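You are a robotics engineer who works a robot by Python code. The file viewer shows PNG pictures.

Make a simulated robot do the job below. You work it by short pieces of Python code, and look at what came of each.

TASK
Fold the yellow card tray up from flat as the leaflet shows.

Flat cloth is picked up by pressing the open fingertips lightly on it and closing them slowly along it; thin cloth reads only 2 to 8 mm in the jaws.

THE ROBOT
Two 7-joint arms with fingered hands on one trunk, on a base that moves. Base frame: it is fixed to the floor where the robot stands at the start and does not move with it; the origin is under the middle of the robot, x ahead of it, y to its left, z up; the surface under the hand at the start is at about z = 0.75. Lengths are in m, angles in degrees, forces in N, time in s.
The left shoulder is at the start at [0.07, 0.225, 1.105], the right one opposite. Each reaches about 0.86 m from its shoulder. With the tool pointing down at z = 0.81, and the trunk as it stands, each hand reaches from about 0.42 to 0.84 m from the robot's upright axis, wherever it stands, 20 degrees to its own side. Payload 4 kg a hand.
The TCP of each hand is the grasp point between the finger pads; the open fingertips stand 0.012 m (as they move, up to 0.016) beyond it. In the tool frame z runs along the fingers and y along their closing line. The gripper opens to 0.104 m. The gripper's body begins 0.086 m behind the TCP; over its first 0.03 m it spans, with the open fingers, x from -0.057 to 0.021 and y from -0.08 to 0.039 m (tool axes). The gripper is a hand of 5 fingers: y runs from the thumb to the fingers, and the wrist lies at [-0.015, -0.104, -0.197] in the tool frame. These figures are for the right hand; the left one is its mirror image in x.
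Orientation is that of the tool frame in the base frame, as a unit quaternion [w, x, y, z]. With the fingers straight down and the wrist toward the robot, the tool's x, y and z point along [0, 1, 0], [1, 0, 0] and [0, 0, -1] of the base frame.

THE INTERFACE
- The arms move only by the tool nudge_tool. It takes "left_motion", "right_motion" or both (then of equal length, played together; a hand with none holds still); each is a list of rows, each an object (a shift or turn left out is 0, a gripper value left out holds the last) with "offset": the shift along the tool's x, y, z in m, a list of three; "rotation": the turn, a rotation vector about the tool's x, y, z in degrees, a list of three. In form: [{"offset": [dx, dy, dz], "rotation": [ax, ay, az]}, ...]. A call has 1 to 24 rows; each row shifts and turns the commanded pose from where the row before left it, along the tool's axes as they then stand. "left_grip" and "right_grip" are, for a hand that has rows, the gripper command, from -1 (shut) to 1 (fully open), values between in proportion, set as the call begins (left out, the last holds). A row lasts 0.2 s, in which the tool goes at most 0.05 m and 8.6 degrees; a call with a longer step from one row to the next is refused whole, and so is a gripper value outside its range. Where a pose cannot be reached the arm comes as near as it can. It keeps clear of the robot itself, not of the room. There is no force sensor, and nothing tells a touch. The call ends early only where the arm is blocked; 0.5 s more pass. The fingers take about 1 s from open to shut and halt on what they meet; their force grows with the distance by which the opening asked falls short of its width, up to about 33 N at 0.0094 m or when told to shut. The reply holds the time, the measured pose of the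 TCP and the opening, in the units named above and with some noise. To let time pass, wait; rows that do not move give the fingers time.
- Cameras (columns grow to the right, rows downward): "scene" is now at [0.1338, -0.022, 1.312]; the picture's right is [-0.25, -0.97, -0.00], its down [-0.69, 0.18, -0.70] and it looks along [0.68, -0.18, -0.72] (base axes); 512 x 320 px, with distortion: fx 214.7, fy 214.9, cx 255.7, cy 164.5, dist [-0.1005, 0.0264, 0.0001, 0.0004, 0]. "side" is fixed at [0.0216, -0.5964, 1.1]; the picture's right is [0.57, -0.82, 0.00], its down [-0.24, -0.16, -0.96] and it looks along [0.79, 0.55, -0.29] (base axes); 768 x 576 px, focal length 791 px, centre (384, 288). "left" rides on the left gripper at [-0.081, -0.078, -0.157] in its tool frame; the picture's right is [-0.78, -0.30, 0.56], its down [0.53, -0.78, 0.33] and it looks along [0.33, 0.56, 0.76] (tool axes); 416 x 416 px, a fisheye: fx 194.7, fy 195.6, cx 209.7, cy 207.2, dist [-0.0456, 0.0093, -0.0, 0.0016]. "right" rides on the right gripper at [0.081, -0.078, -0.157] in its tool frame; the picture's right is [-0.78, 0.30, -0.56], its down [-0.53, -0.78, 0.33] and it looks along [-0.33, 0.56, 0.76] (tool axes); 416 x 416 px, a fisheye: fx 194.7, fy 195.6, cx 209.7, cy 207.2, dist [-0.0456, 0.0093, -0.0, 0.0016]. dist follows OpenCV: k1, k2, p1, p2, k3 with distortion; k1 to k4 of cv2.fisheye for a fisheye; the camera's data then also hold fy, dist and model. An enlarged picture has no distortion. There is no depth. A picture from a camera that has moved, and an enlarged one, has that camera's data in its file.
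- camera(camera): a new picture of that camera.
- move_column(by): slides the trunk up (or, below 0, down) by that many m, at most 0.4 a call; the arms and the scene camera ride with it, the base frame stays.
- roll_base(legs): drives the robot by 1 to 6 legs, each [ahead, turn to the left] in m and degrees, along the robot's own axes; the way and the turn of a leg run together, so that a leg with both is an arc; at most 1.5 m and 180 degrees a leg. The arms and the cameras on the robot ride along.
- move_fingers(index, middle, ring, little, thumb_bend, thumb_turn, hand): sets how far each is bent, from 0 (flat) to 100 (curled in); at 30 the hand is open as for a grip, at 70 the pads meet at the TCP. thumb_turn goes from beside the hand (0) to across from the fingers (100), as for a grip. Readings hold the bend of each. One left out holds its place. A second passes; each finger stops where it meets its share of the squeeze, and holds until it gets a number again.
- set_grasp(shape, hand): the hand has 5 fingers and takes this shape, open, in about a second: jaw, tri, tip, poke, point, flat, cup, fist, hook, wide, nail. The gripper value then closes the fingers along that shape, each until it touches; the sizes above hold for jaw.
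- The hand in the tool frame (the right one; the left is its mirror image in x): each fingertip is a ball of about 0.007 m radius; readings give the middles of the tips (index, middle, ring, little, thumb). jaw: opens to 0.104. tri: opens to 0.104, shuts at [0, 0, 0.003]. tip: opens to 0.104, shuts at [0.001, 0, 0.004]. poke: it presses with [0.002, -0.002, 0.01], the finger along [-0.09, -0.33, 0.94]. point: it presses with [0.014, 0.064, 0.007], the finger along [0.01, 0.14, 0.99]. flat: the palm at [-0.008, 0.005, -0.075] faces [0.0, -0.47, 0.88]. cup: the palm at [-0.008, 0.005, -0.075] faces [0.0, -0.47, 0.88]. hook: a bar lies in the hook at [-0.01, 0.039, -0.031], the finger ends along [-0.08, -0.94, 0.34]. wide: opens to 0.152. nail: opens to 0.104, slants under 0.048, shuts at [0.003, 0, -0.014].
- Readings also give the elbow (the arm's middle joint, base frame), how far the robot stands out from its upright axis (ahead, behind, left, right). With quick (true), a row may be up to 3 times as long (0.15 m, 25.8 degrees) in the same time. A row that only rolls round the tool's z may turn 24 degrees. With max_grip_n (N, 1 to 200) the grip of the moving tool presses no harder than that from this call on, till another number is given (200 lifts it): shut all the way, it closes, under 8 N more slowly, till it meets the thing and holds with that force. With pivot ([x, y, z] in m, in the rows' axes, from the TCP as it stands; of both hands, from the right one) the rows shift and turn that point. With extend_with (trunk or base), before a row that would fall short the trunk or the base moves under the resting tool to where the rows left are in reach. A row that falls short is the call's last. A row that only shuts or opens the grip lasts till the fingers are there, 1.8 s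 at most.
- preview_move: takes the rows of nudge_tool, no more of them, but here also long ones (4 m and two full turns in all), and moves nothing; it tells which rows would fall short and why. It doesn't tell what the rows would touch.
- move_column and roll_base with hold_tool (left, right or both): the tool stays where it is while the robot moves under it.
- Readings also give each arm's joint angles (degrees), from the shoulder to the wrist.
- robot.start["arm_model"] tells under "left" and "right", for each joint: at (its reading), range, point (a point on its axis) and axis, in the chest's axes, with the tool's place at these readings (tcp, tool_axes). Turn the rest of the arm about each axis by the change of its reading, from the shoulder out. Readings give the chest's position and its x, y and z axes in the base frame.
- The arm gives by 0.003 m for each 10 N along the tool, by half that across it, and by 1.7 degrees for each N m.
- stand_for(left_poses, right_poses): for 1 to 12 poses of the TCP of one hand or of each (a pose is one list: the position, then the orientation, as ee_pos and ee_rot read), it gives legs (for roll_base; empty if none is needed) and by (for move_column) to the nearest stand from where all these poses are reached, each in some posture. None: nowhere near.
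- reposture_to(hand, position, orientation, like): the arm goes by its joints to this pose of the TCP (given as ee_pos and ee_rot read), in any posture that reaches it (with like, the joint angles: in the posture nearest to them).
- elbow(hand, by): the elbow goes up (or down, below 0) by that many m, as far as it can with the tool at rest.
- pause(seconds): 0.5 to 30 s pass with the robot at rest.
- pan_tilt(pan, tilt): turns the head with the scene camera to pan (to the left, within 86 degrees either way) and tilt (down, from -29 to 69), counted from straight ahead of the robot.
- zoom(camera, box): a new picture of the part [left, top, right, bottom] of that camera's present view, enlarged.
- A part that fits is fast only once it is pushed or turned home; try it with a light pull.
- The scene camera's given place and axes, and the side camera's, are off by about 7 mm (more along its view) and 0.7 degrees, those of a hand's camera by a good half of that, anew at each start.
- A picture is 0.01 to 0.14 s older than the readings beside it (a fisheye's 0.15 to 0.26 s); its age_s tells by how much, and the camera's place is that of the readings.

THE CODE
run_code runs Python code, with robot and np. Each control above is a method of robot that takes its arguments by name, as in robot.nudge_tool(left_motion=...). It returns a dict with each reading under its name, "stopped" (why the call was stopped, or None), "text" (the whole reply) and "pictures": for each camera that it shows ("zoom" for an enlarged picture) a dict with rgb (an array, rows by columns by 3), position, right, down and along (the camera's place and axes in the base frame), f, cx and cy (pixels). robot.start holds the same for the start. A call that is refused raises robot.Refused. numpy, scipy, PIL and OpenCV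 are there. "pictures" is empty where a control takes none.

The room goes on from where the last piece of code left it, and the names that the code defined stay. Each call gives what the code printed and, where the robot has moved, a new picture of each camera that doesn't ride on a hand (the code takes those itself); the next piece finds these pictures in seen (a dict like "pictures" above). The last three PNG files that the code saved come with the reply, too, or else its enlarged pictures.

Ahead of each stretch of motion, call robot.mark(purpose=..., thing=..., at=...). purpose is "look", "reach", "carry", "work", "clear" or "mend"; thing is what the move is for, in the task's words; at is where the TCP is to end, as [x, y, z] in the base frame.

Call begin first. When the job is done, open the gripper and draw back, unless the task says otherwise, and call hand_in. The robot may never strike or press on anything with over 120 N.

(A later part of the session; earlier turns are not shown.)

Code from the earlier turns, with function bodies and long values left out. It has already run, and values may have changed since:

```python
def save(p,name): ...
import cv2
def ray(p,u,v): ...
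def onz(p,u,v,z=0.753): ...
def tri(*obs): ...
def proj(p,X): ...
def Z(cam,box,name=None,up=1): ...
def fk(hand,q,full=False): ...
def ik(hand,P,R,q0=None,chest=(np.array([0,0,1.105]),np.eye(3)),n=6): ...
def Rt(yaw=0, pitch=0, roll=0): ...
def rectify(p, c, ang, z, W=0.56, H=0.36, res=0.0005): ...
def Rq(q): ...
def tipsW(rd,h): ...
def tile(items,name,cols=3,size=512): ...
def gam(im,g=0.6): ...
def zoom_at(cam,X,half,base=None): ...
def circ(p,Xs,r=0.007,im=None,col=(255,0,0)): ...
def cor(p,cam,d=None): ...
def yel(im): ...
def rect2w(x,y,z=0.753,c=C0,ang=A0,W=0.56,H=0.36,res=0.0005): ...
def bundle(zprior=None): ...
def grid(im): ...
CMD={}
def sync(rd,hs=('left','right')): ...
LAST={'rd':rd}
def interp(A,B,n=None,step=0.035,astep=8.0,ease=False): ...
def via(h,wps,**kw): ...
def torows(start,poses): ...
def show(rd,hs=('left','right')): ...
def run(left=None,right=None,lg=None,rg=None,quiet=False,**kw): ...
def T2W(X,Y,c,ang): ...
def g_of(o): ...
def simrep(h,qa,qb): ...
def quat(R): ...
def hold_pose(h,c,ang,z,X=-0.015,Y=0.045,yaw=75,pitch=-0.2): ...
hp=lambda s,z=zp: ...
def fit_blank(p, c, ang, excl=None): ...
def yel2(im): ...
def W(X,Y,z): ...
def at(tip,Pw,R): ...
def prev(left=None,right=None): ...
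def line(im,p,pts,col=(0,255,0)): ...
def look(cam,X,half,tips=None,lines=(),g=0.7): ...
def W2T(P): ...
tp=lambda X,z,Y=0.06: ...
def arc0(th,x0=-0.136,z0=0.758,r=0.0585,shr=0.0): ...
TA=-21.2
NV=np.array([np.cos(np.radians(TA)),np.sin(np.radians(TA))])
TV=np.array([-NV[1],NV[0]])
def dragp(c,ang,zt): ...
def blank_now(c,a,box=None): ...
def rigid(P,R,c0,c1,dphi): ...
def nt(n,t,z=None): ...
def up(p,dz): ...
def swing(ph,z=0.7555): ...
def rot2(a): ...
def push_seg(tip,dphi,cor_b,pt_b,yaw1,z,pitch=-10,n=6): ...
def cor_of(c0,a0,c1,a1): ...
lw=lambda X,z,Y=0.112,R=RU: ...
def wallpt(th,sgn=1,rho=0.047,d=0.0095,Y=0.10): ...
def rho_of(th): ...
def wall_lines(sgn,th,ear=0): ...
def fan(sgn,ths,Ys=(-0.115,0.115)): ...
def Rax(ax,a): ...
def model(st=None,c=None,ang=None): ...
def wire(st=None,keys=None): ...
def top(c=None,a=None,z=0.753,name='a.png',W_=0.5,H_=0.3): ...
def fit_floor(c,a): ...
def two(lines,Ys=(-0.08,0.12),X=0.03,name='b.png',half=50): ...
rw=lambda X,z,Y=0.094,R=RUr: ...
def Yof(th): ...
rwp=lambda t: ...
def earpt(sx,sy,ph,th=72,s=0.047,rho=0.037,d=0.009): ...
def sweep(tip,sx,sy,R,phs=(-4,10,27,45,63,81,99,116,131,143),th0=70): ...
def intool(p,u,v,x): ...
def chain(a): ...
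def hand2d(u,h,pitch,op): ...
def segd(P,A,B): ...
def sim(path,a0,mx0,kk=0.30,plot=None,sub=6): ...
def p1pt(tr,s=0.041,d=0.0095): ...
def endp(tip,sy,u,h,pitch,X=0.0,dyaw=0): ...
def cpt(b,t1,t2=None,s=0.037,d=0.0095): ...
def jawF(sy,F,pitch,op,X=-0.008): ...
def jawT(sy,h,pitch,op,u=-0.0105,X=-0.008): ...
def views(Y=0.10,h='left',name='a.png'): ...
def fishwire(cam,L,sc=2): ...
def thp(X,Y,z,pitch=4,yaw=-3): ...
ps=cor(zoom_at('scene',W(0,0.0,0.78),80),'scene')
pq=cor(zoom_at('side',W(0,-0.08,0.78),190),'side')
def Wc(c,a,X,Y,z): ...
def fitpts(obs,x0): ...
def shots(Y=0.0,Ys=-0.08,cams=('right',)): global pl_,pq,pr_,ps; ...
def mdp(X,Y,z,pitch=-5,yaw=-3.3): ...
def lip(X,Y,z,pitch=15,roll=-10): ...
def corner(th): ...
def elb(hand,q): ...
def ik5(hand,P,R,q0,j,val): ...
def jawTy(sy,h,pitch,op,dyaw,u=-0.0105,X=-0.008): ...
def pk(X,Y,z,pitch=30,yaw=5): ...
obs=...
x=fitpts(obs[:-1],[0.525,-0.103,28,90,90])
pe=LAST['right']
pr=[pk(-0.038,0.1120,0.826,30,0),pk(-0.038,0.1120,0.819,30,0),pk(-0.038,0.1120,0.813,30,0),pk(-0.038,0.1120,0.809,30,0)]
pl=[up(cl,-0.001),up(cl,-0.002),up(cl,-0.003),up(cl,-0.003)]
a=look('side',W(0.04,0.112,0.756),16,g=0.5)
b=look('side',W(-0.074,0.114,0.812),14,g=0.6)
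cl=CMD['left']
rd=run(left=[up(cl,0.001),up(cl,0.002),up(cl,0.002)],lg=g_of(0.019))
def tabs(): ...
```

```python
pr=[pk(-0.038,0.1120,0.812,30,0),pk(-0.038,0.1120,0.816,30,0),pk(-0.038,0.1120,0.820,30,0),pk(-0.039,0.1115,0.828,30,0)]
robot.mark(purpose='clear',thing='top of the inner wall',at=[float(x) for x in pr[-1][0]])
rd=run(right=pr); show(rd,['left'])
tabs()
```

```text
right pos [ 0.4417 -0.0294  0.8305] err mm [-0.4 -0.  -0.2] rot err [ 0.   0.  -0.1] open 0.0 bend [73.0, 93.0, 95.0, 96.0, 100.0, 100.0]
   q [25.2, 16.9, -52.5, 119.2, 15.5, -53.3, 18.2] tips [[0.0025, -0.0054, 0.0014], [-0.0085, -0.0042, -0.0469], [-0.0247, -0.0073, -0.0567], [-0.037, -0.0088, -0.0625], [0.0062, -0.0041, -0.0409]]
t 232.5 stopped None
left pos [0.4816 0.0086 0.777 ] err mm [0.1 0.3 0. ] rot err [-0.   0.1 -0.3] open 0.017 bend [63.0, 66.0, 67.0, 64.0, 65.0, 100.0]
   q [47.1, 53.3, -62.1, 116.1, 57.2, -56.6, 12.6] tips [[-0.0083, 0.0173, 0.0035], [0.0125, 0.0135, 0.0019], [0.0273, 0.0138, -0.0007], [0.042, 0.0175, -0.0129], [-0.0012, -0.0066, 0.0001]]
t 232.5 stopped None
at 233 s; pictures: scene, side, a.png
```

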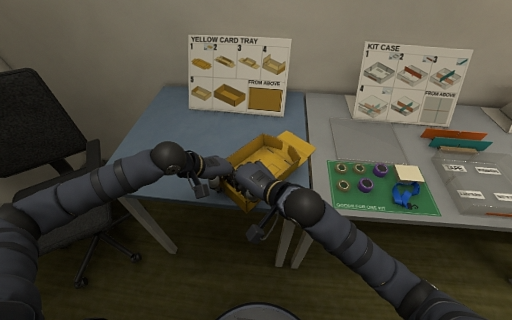

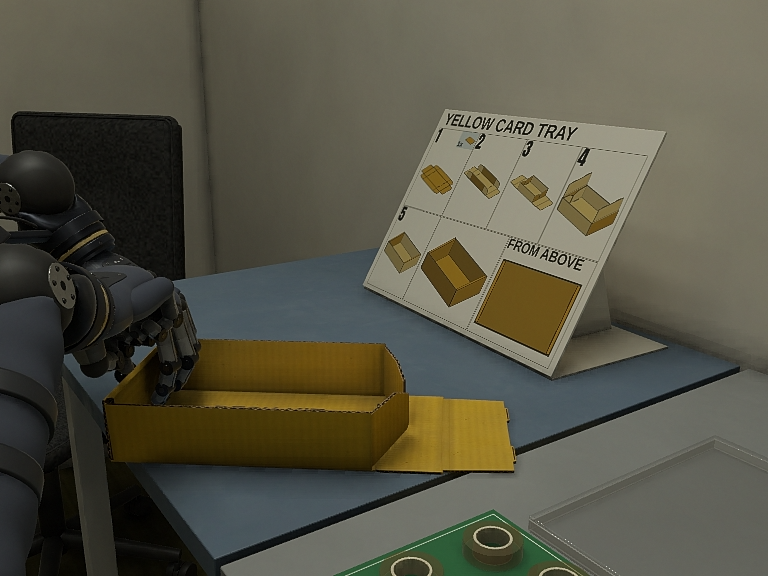

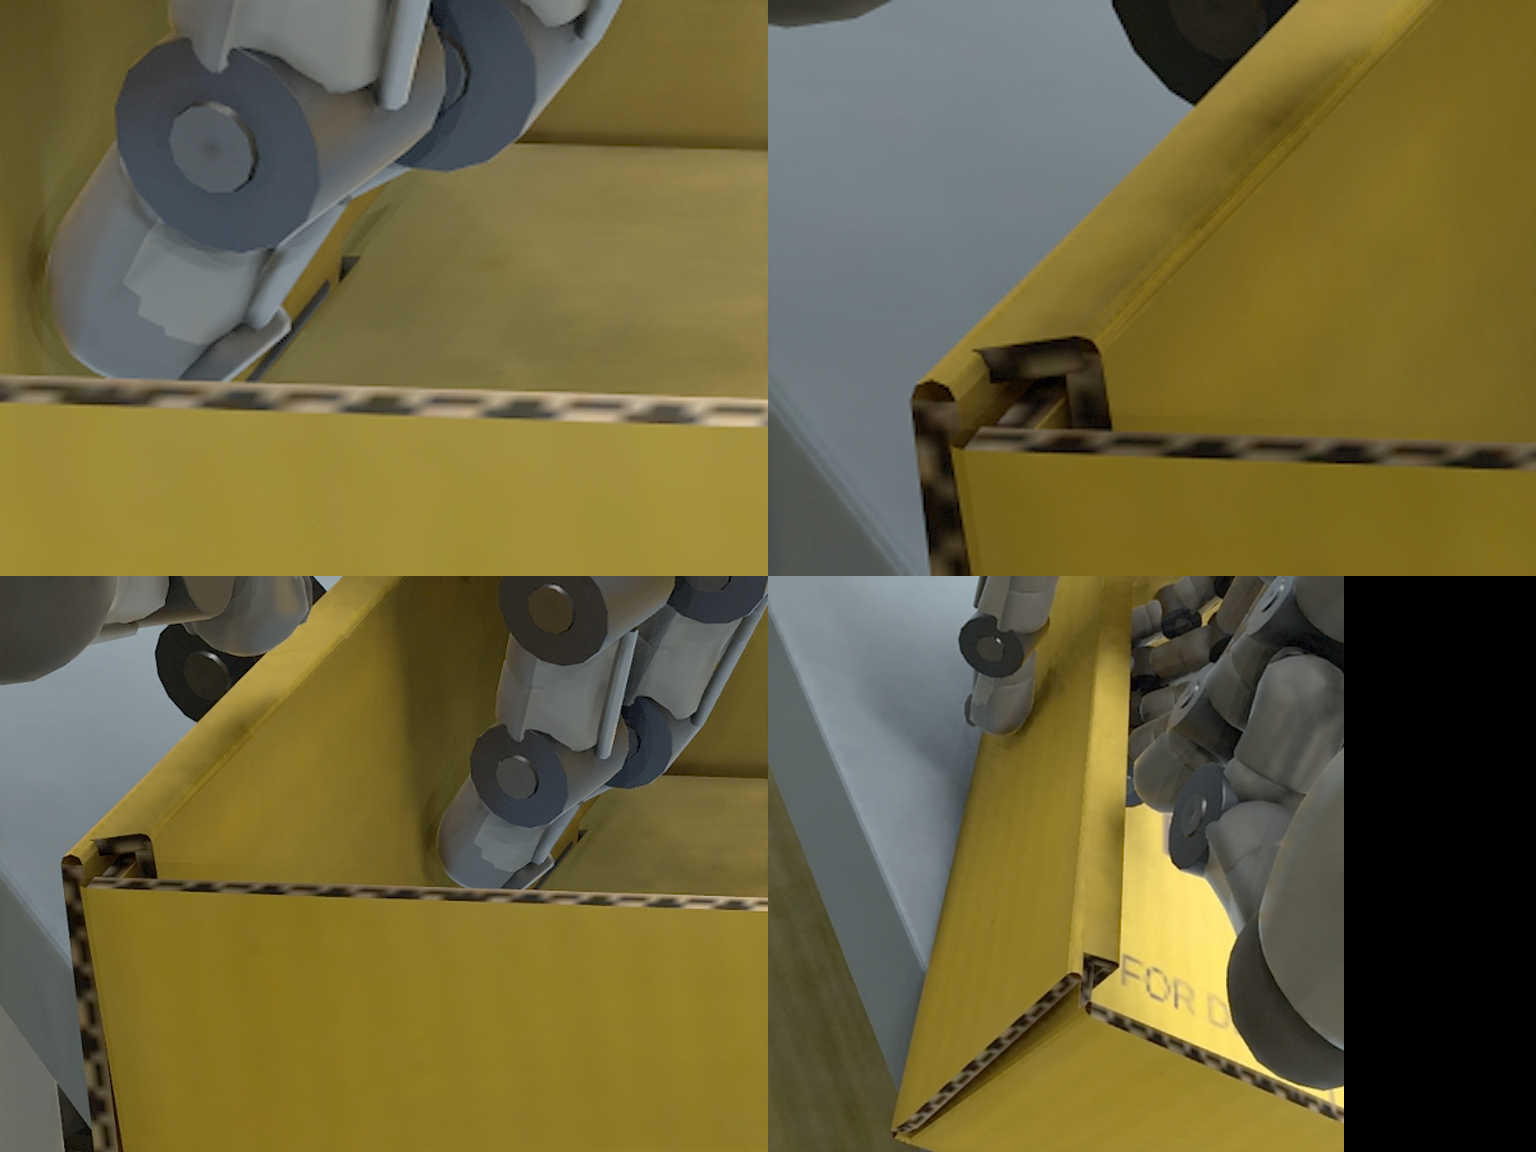

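```python
cl=CMD['left']
pr=via('right',[pk(-0.085,0.075,0.862,28,0)])
pl=[jawT(1,0.0235,0,0.010,u=-0.0075,X=0.011)]
pl=[(cl[0]+np.r_[(W(0,-0.004,0)-W(0,0,0))[:2],0],cl[1])]
robot.mark(purpose='clear',thing='inner wall of the yellow card tray',at=[float(x) for x in pr[-1][0]])
rd=run(left=pl*4,right=pr,lg=g_of(0.036))
print(W2T(tipsW(rd,'left')).round(4))
a=look('right',W(-0.04,0.112,0.756),18,g=0.5); b=look('side',W(-0.074,0.114,0.812),14,g=0.6); c=look('side',W(-0.0,0.06,0.785),110,g=0.6)
d=look('right',W(-0.0,0.10,0.79),55,g=0.6)
tile([cv2.resize(a,(576,576)),b,c,cv2.resize(d,(576,576))],'a.png',2)
```

```text
left pos [0.4846 0.0046 0.777 ] err mm [ 1.2 -0.2  0. ] rot err [-0.   0.1 -0.3] open 0.0366 bend [56.0, 56.0, 56.0, 57.0, 55.0, 100.0]
   q [47.2, 52.5, -62.3, 115.3, 56.9, -56.7, 12.6] tips [[-0.0061, 0.025, 0.0046], [0.0113, 0.0255, 0.0039], [0.0265, 0.026, 0.0], [0.0432, 0.0272, -0.0125], [-0.0001, -0.0257, 0.0032]]
right pos [ 0.4207 -0.0822  0.8674] err mm [1.8 1.  2.6] rot err [-0.1 -0.1 -0.1] open 0.0 bend [72.0, 93.0, 95.0, 96.0, 100.0, 100.0]
   q [28.9, 26.3, -48.0, 127.3, 25.7, -58.0, 18.9] tips [[0.0035, -0.0017, 0.0019], [-0.0085, -0.0042, -0.0469], [-0.0247, -0.0073, -0.0567], [-0.037, -0.0088, -0.0625], [0.0062, -0.0041, -0.0409]]
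t 233.8 stopped None
[[0.0049 0.0946 0.7724]
 [0.0222 0.0928 0.7731]
 [0.0373 0.0911 0.7769]
 [0.0539 0.0887 0.7894]
 [0.0147 0.1447 0.7738]]
at 234 s; pictures: scene, side, a.png
```

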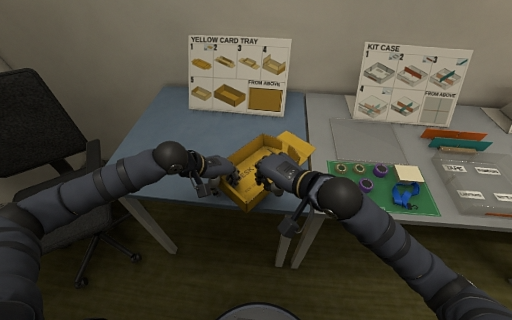

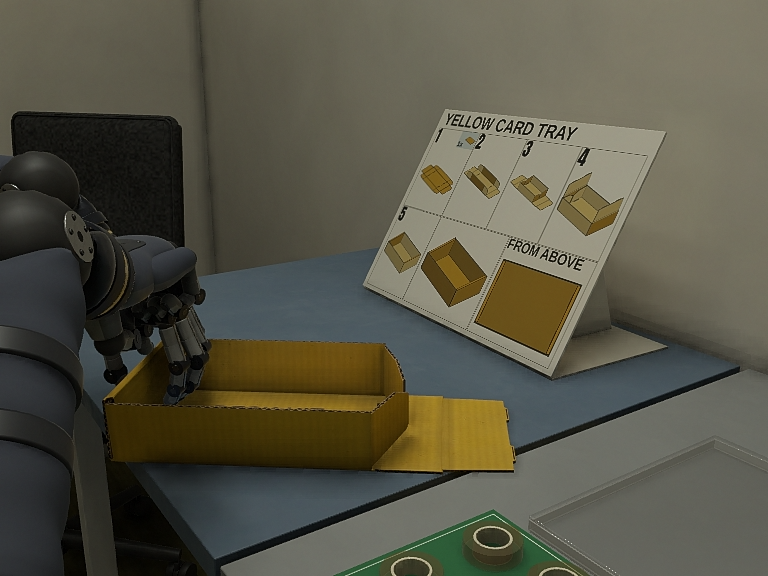

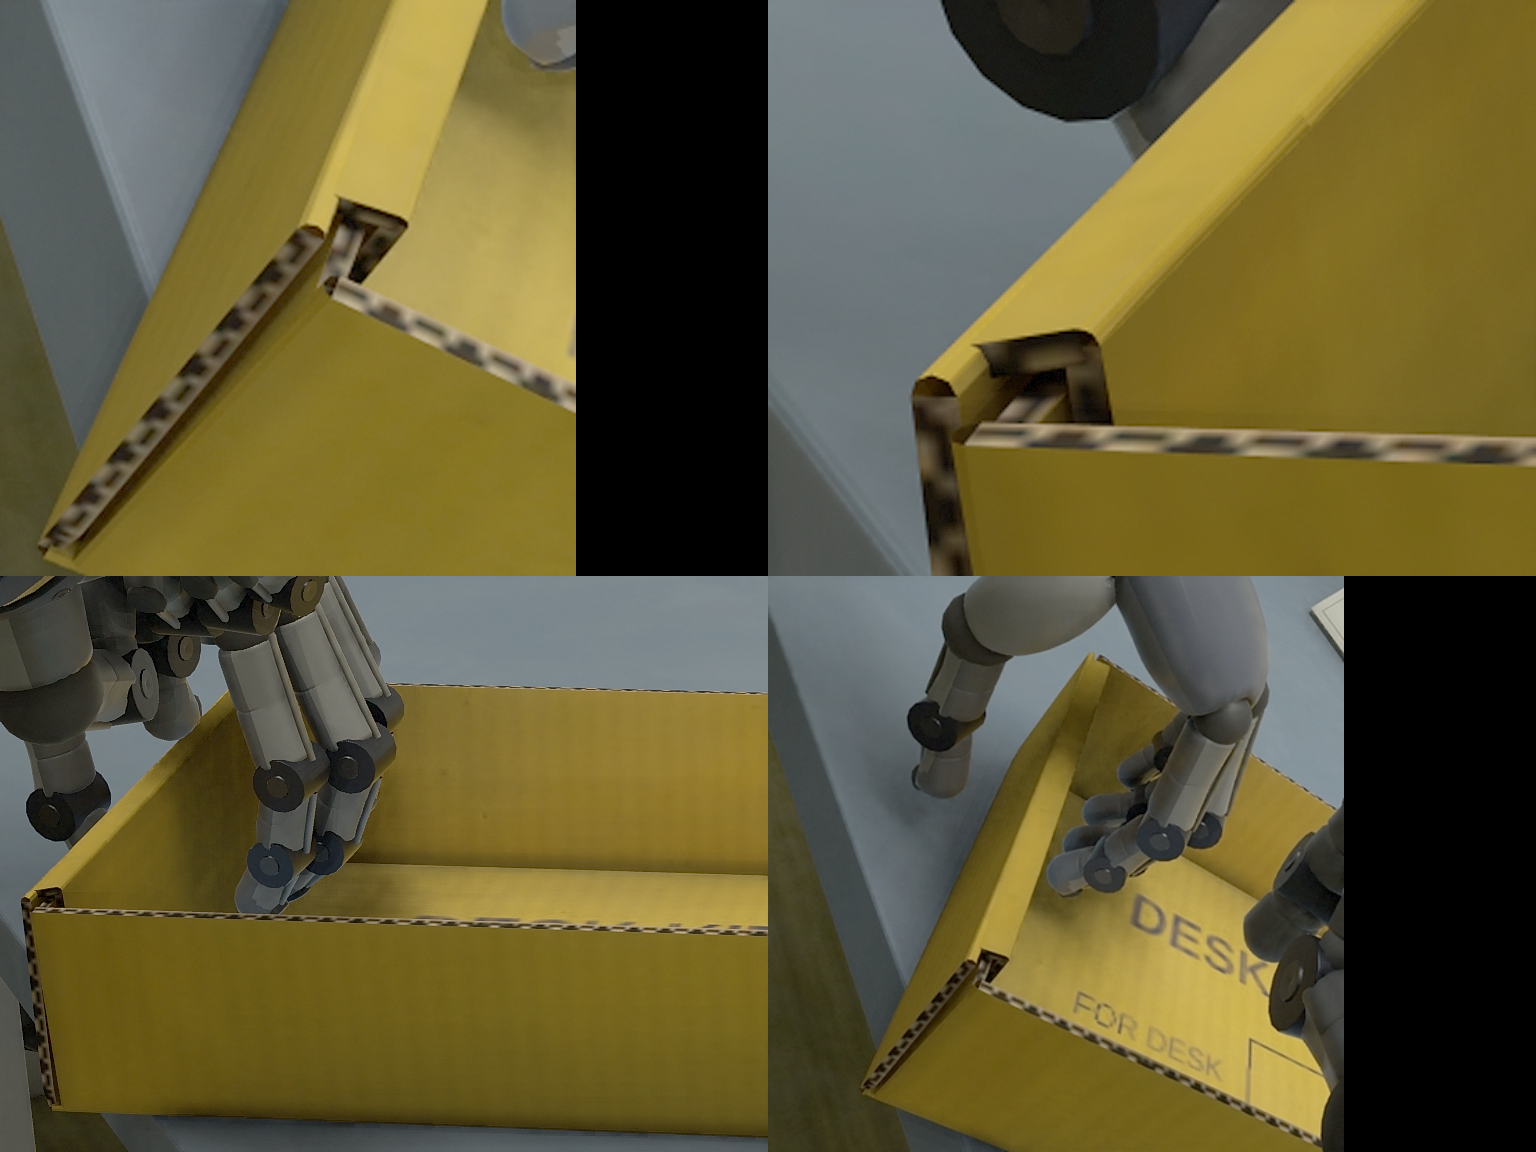

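```python
shots(0.0,-0.05)
```

```text
at 234 s; pictures: a.png, b.png, c.png
```

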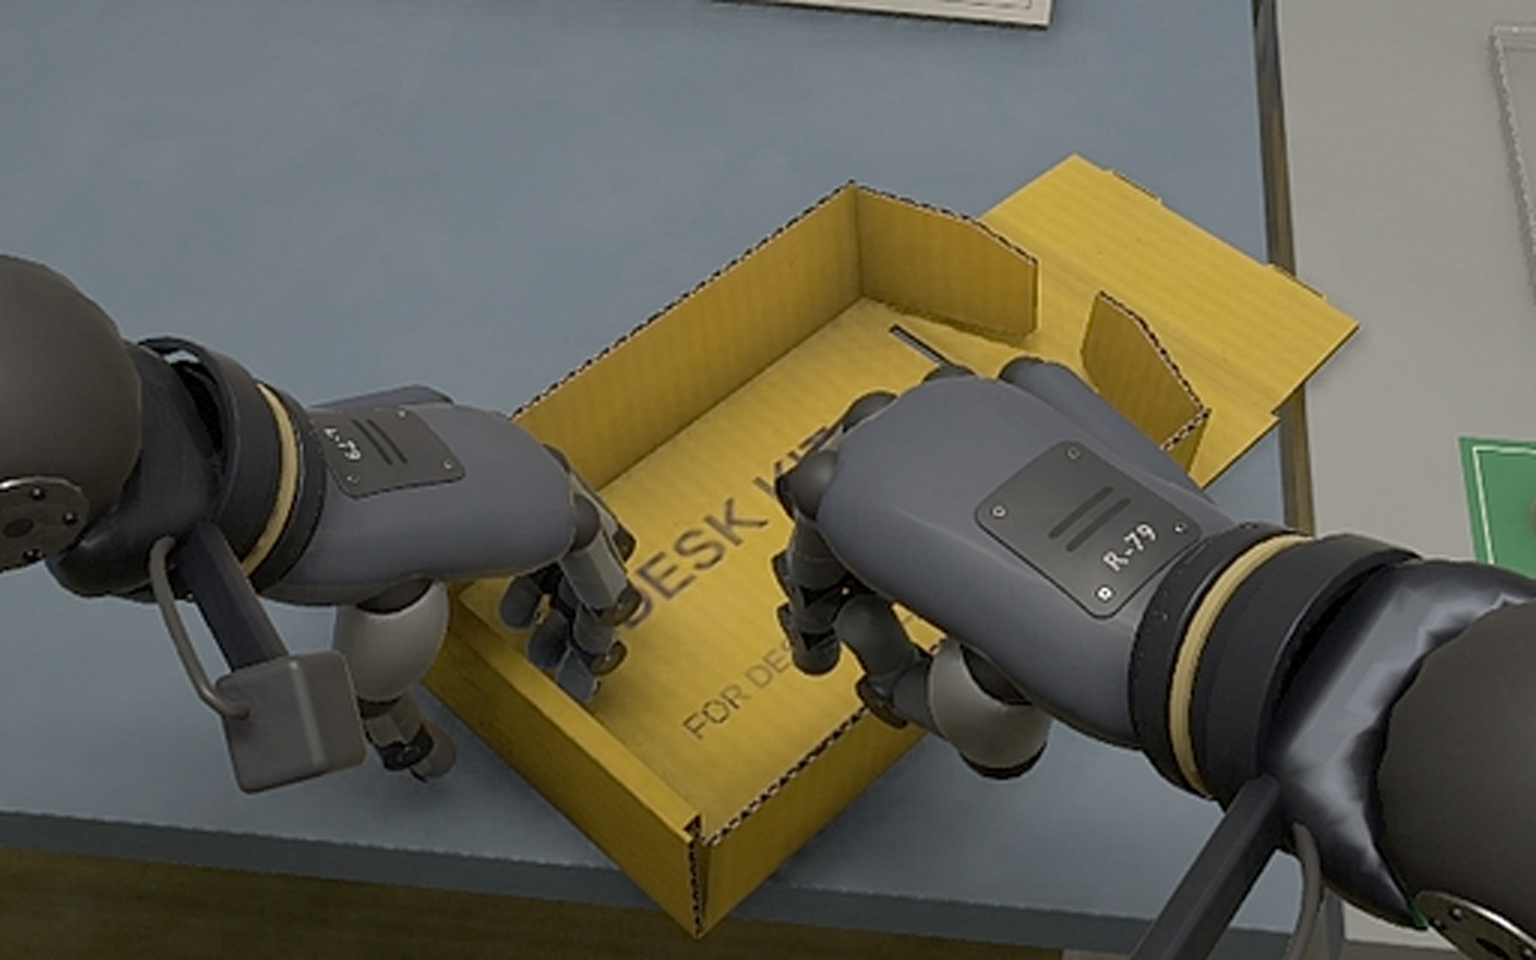

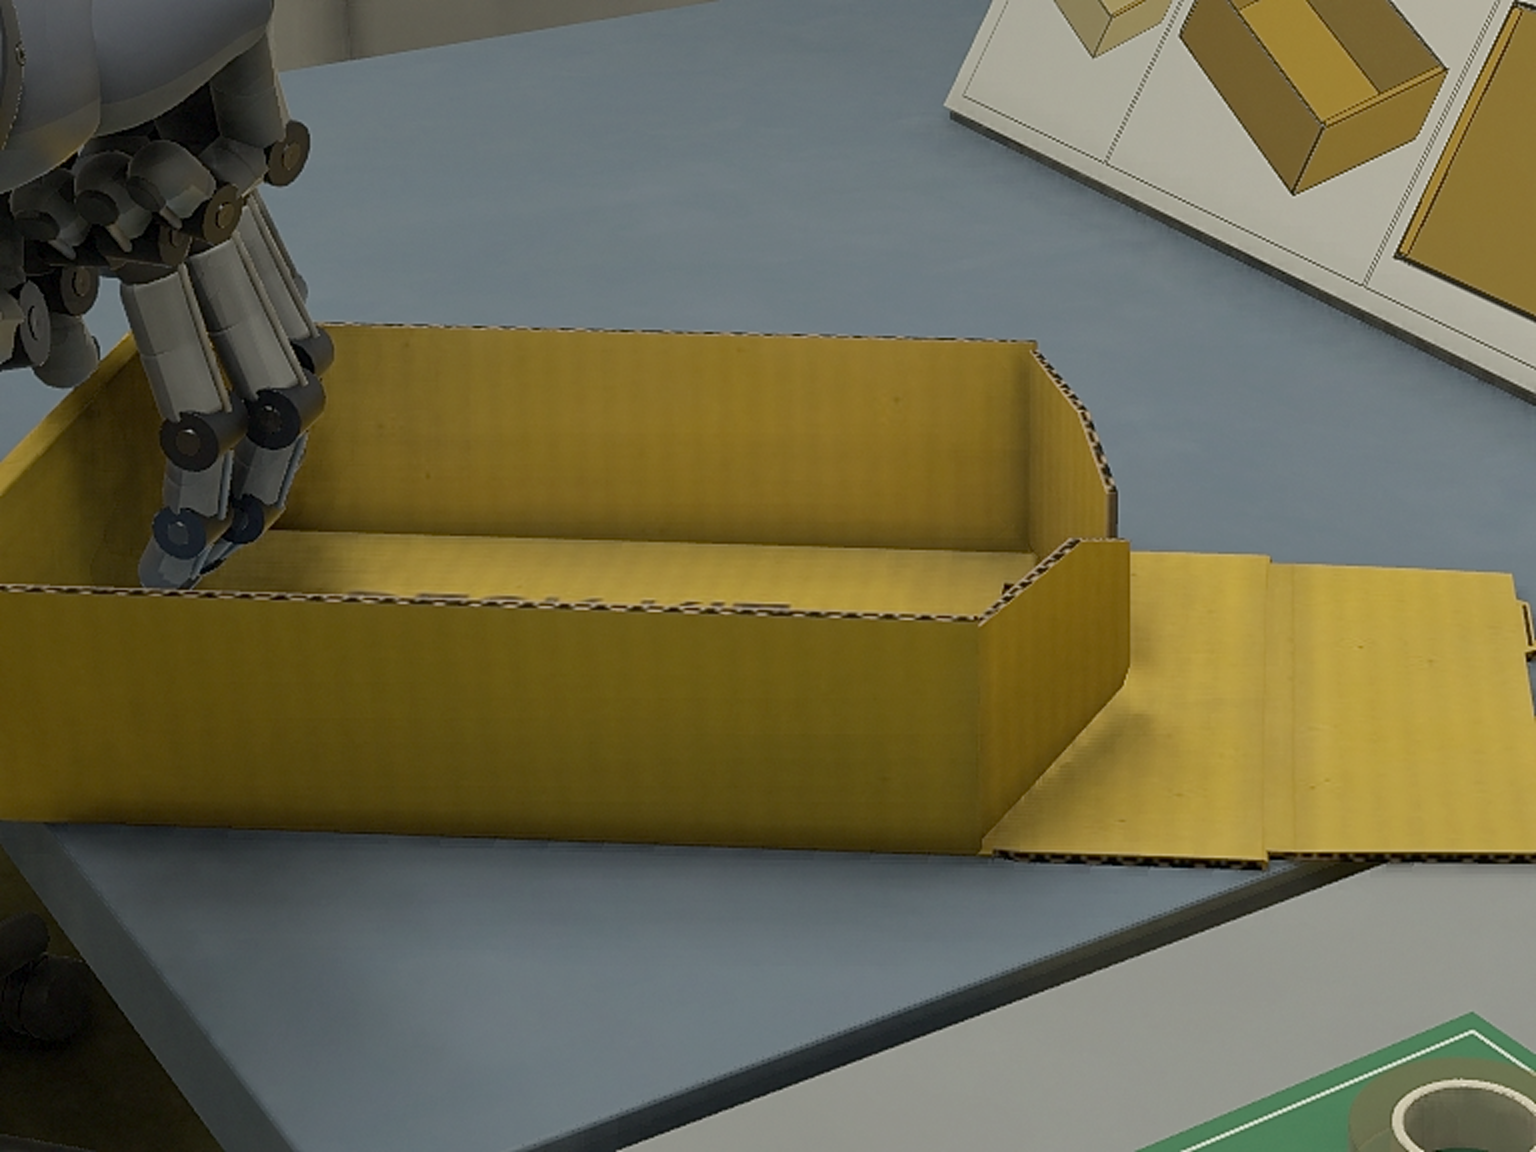

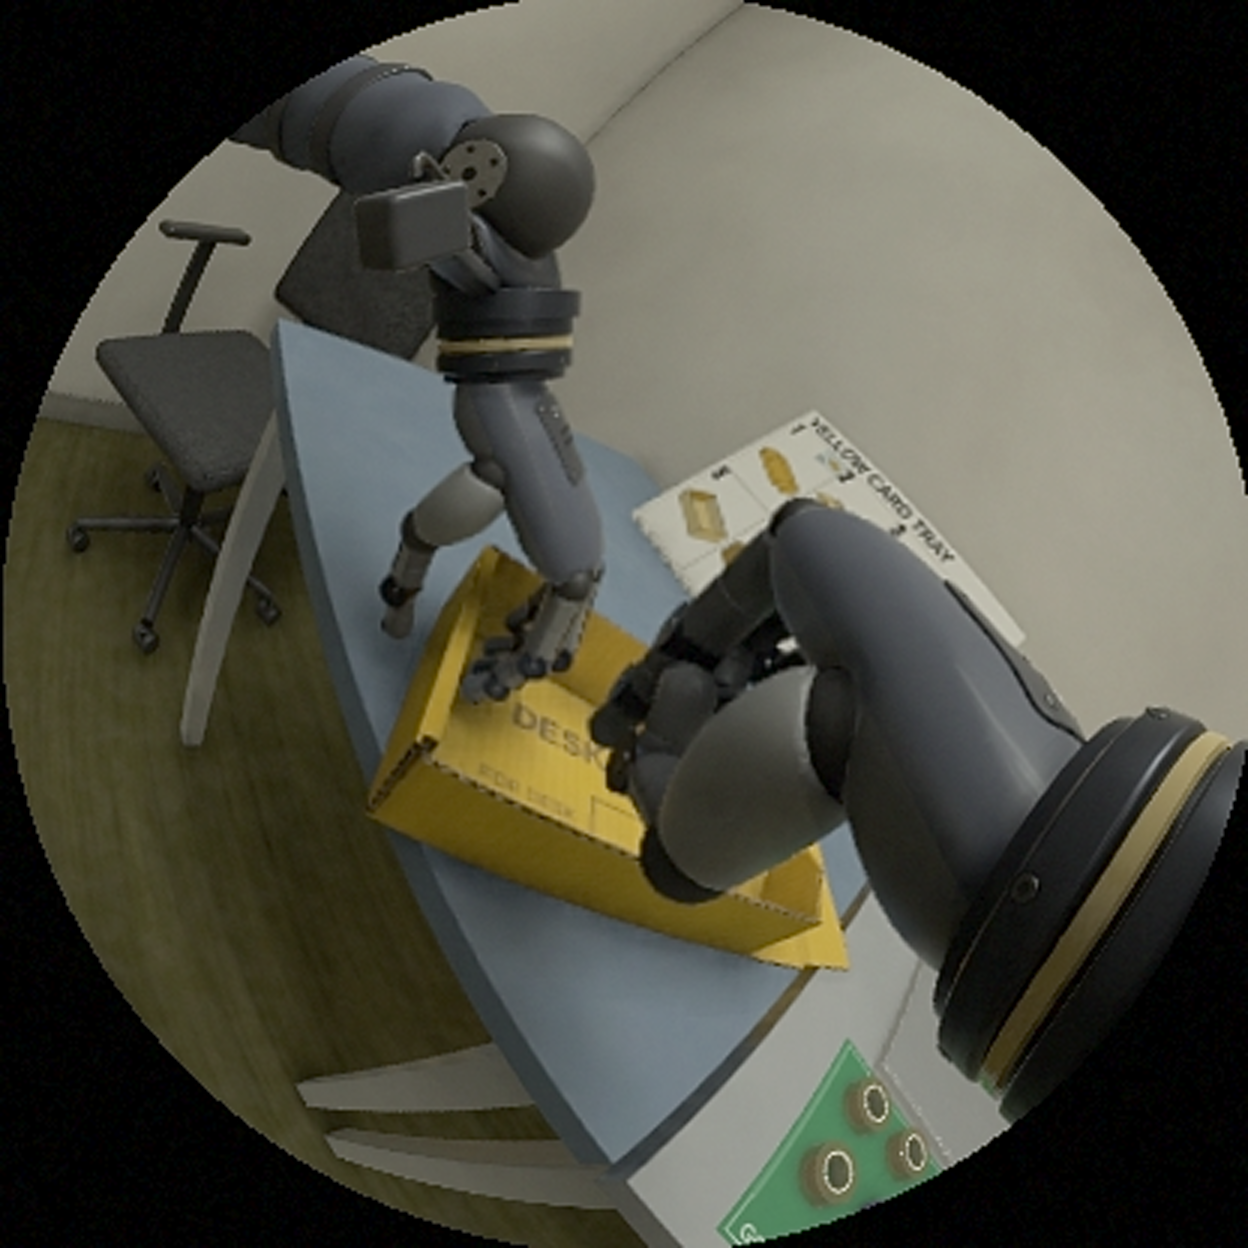

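```python
obs=[(pq,2,(1035,344),('w',1,-1)),(pq,2,(982,620),('w',-1,-1)),(pq,2,(980,854),('p',-.078,-.116,.750)),(pq,2,(1267,858),('p',-.0775,-.178,.753)),(pq,2,(1270,556),('p',.0775,-.178,.753)),
     (pq,2,(1511,575),('p',.071,-.2405,.753)),
     (ps,3,(852,183),('w',1,-1)),(ps,3,(1208,411),('w',-1,-1)),(ps,3,(706,843),('w',-1,1)),(ps,3,(697,937),('p',-.078,.119,.750)),(ps,3,(1075,154),('p',.071,-.2405,.753)),(ps,3,(1358,326),('p',-.071,-.2405,.753)),(ps,3,(862,296),('p',.075,-.115,.753))]
x=fitpts(obs,[0.53,-0.103,30,87,85])
Cb,Ab=x[:2].copy(),float(x[2]); print(Cb@NV,Cb@TV,Ab-TA)
print(W2T(tipsW(LAST['rd'],'left')).round(4))
def nt2(n,t): return n*np.array(NV[:2])+t*np.array(TV[:2])
G0=at(np.zeros(3),W(0.010,0.1150,0.777),Rt(Ab-94,0))
phi0=Ab-TA; phi1=-38.0; N=14
def cen(s): return nt2((Cb@NV)*(1-s)+0.507*s+0.012*np.sin(np.pi*s),(Cb@TV)*(1-s)+0.122*s+0.036*np.sin(np.pi*s**0.8))
ss=[(1-np.cos(np.pi*k/N))/2*0.5+0.5*k/N for k in range(1,N+1)]
turn=[rigid(G0[0],G0[1],Cb,cen(s),(phi1-phi0)*s) for s in ss]
for s in ss:
    c=cen(s); a=Ab+(phi1-phi0)*s; pts=np.array([T2W(X,-0.244,c,a) for X in (-.071,.071)]); print(round(a-TA),(c@NV).round(3),(c@TV).round(3),(pts@TV).min().round(3),end=' | ')
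Cb1,Ab1=cen(1),TA+phi1
TH=np.array([0.001,-0.0303,-0.0138])
stage=at(TH,np.r_[T2W(0,-(0.1175+0.150),Cb1,Ab1),0.80],Rt(Ab1+90,30))
pr=via('right',[stage],n=N+1)
print(); prev(left=[G0]+turn,right=pr)
rd=LAST['rd']; CP=np.array(rd['chest position']); CA=np.array(rd['chest axes']).T
q=np.array(rd['left_joint angles'])
for p in turn[1::3]+[turn[-1]]:
    q,e=ik5('left',*p,q,2,-60); print(q.round(0),round(e,1))
```

```text
[ 0.533  -0.1015 30.1405 86.0443 82.8826] res mm [-0.4 -0.3 -1.6 -0.4  0.5  0.8  0.4 -0.5  0.5  0.5  0.8  0.4  0.1 -0.1
 -0.   0.   0.7 -0.6 -0.9  0.4 -0.2  0.2  0.4 -1.6 -0.5  1.6]
0.5336084444453778 0.09815608208701512 51.340534606149646
[[0.0026 0.0918 0.7724]
 [0.0199 0.0894 0.7731]
 [0.0349 0.0873 0.7769]
 [0.0514 0.0843 0.7894]
 [0.0141 0.1416 0.7738]]
48 0.534 0.108 -0.109 | 43 0.535 0.117 -0.11 | 37 0.535 0.126 -0.112 | 30 0.535 0.134 -0.113 | 23 0.535 0.14 -0.112 | 15 0.534 0.144 -0.11 | 7 0.532 0.145 -0.105 | -1 0.529 0.144 -0.102 | -9 0.526 0.141 -0.111 | -17 0.521 0.137 -0.117 | -24 0.517 0.133 -0.119 | -29 0.513 0.128 -0.119 | -34 0.51 0.125 -0.117 | -38 0.507 0.122 -0.114 | 
left hand would fall short: row 15 (row 15: the arm is stretched; short by 0.006 m and 3.0 degrees; the last pose is in reach with the trunk moved by -0.05 m; with extend_with the robot looks for a place from which the rows are in reach)
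[ 47.  55. -60. 110.  69. -55.  -4.] 0.0
[ 53.  52. -60.  91.  93. -62. -45.] 0.0
[ 61.  39. -60.  66. 102. -81. -78.] 0.0
[  69.   22.  -60.   39.   97.  -97. -104.] 0.0
[  77.    4.  -60.    7.   88. -104. -129.] 4.2
[  77.    4.  -60.    7.   88. -104. -129.] 4.2
at 234 s; pictures: scene, side
```

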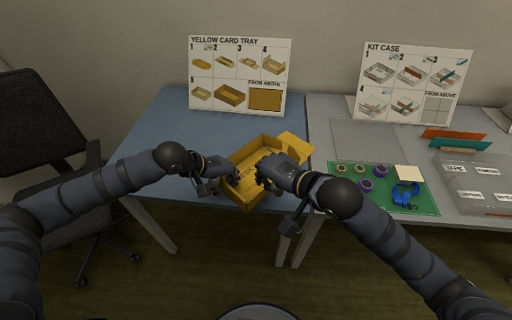

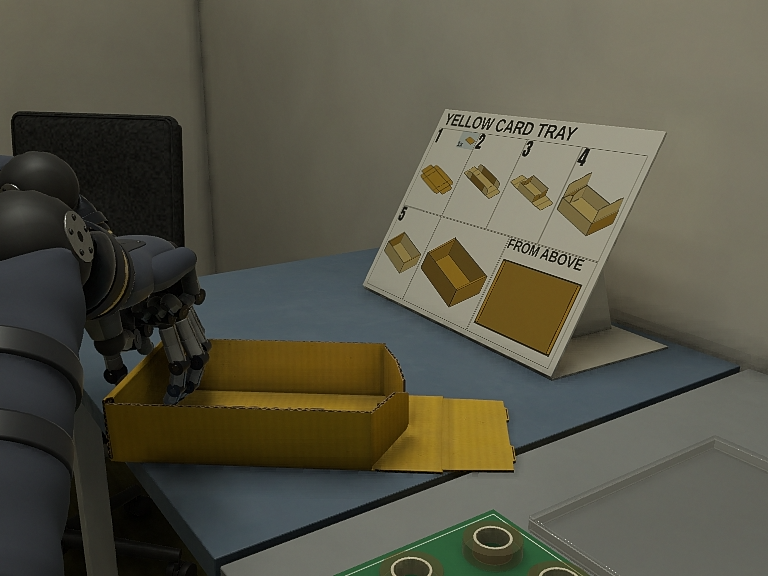

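```python
G0=at(np.zeros(3),W(-0.014,0.1150,0.777),Rt(Ab-94,-5))
phi1=-35.0
def cen(s): return nt2((Cb@NV)*(1-s)+0.500*s+0.012*np.sin(np.pi*s),(Cb@TV)*(1-s)+0.125*s+0.036*np.sin(np.pi*s**0.8))
turn=[rigid(G0[0],G0[1],Cb,cen(s),(phi1-phi0)*s) for s in ss]
Cb1,Ab1=cen(1),TA+phi1
stage=at(TH,np.r_[T2W(0,-(0.1175+0.150),Cb1,Ab1),0.80],Rt(Ab1+90,30))
pr=via('right',[stage],n=N)
q=np.array(rd['left_joint angles'])
for p in turn[1::3]+[turn[-1]]:
    q,e=ik5('left',*p,q,2,-60); print(q.round(0),round(e,1))
q=np.array(rd['right_joint angles'])
for v in (-50,-30,-10):
    q,e=ik5('right',*stage,q,2,v); print('R',q.round(0),round(e,1))
g=via('left',[G0],n=2)
if prev(left=g+turn,right=[CMD['right']]*2+pr):
    robot.mark(purpose='reach',thing='finished end wall of the yellow card tray',at=[float(x) for x in G0[0]])
    rd=run(left=g,quiet=True)
    rd=run(left=[G0],lg=-1,max_grip_n=14)
    print(W2T(tipsW(rd,'left')).round(4))
```

```text
[ 48.  52. -60. 113.  64. -63.   2.] 0.0
[ 52.  53. -60.  99.  86. -65. -35.] 0.0
[ 58.  44. -60.  79.  96. -79. -68.] 0.0
[ 63.  32. -60.  61.  95. -93. -92.] 0.0
[  67.   23.  -60.   48.   91. -101. -107.] 0.0
[  67.   23.  -60.   48.   91. -101. -107.] 0.0
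R [ 17.  65. -50. 132.  42. -19.  11.] 0.0
R [  1.  55. -30. 132.  56. -28. -11.] 0.0
R [-10.  34. -10. 132.  63. -50. -30.] 0.0
every row is in reach
left pos [ 0.4639 -0.0111  0.7776] err mm [ 0.8 -2.1  0.6] rot err [ 0.1 -0.1  0. ] open 0.0051 bend [70.0, 70.0, 71.0, 71.0, 66.0, 100.0]
   q [49.2, 47.5, -63.9, 116.5, 53.3, -65.9, 19.9] tips [[-0.0057, 0.0065, 0.0047], [0.0111, 0.0059, 0.0033], [0.028, 0.0038, 0.0007], [0.0428, 0.0036, -0.0119], [-0.0003, -0.0133, 0.0026]]
t 236.3 stopped None
[[-0.0205  0.1072  0.7723]
 [-0.0037  0.1065  0.7738]
 [ 0.0133  0.1072  0.7766]
 [ 0.028   0.1052  0.7892]
 [-0.0137  0.1263  0.7762]]
at 236 s; pictures: scene, side
```

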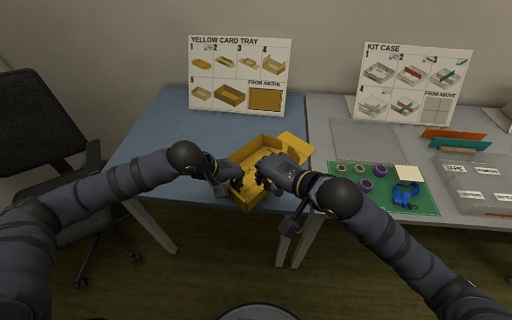

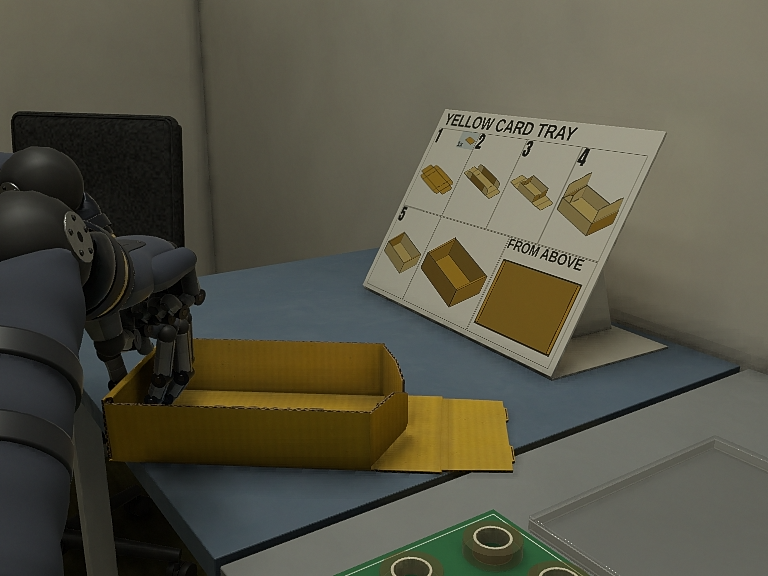

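```python
pr=via('right',[up(stage,0.05)],n=10)+interp(up(stage,0.05),stage,n=4)
print(len(pr),len(turn))
if prev(left=turn,right=pr):
    robot.mark(purpose='carry',thing='yellow card tray',at=[float(x) for x in turn[-1][0]])
    rd=run(left=turn,right=pr)
    Cb,Ab=Cb1.copy(),Ab1
    shots(-0.04,-0.05)
```

```text
14 14
every row is in reach
left pos [0.5988 0.0104 0.7764] err mm [-0.3 -0.9 -0.6] rot err [-0.   0.1 -0. ] open 0.0024 bend [68.0, 70.0, 71.0, 72.0, 65.0, 100.0]
   q [68.9, 23.7, -66.3, 47.6, 96.6, -97.9, -107.5] tips [[-0.0057, 0.0067, 0.0046], [0.011, 0.0056, 0.0038], [0.027, 0.0023, -0.0005], [0.043, 0.0034, -0.012], [-0.0016, -0.013, 0.0034]]
right pos [ 0.3175 -0.1946  0.8028] err mm [ 0.3  0.9 -0.4] rot err [-0.2 -0.1 -0.2] open 0.0 bend [72.0, 93.0, 95.0, 96.0, 100.0, 100.0]
   q [10.9, 62.1, -43.4, 131.5, 46.1, -20.8, 3.6] tips [[0.0035, -0.0017, 0.0019], [-0.0085, -0.0042, -0.0469], [-0.0247, -0.0073, -0.0567], [-0.037, -0.0088, -0.0625], [0.0062, -0.0041, -0.0409]]
t 239.5 stopped None
at 240 s; pictures: scene, side, a.png, b.png, c.png
```

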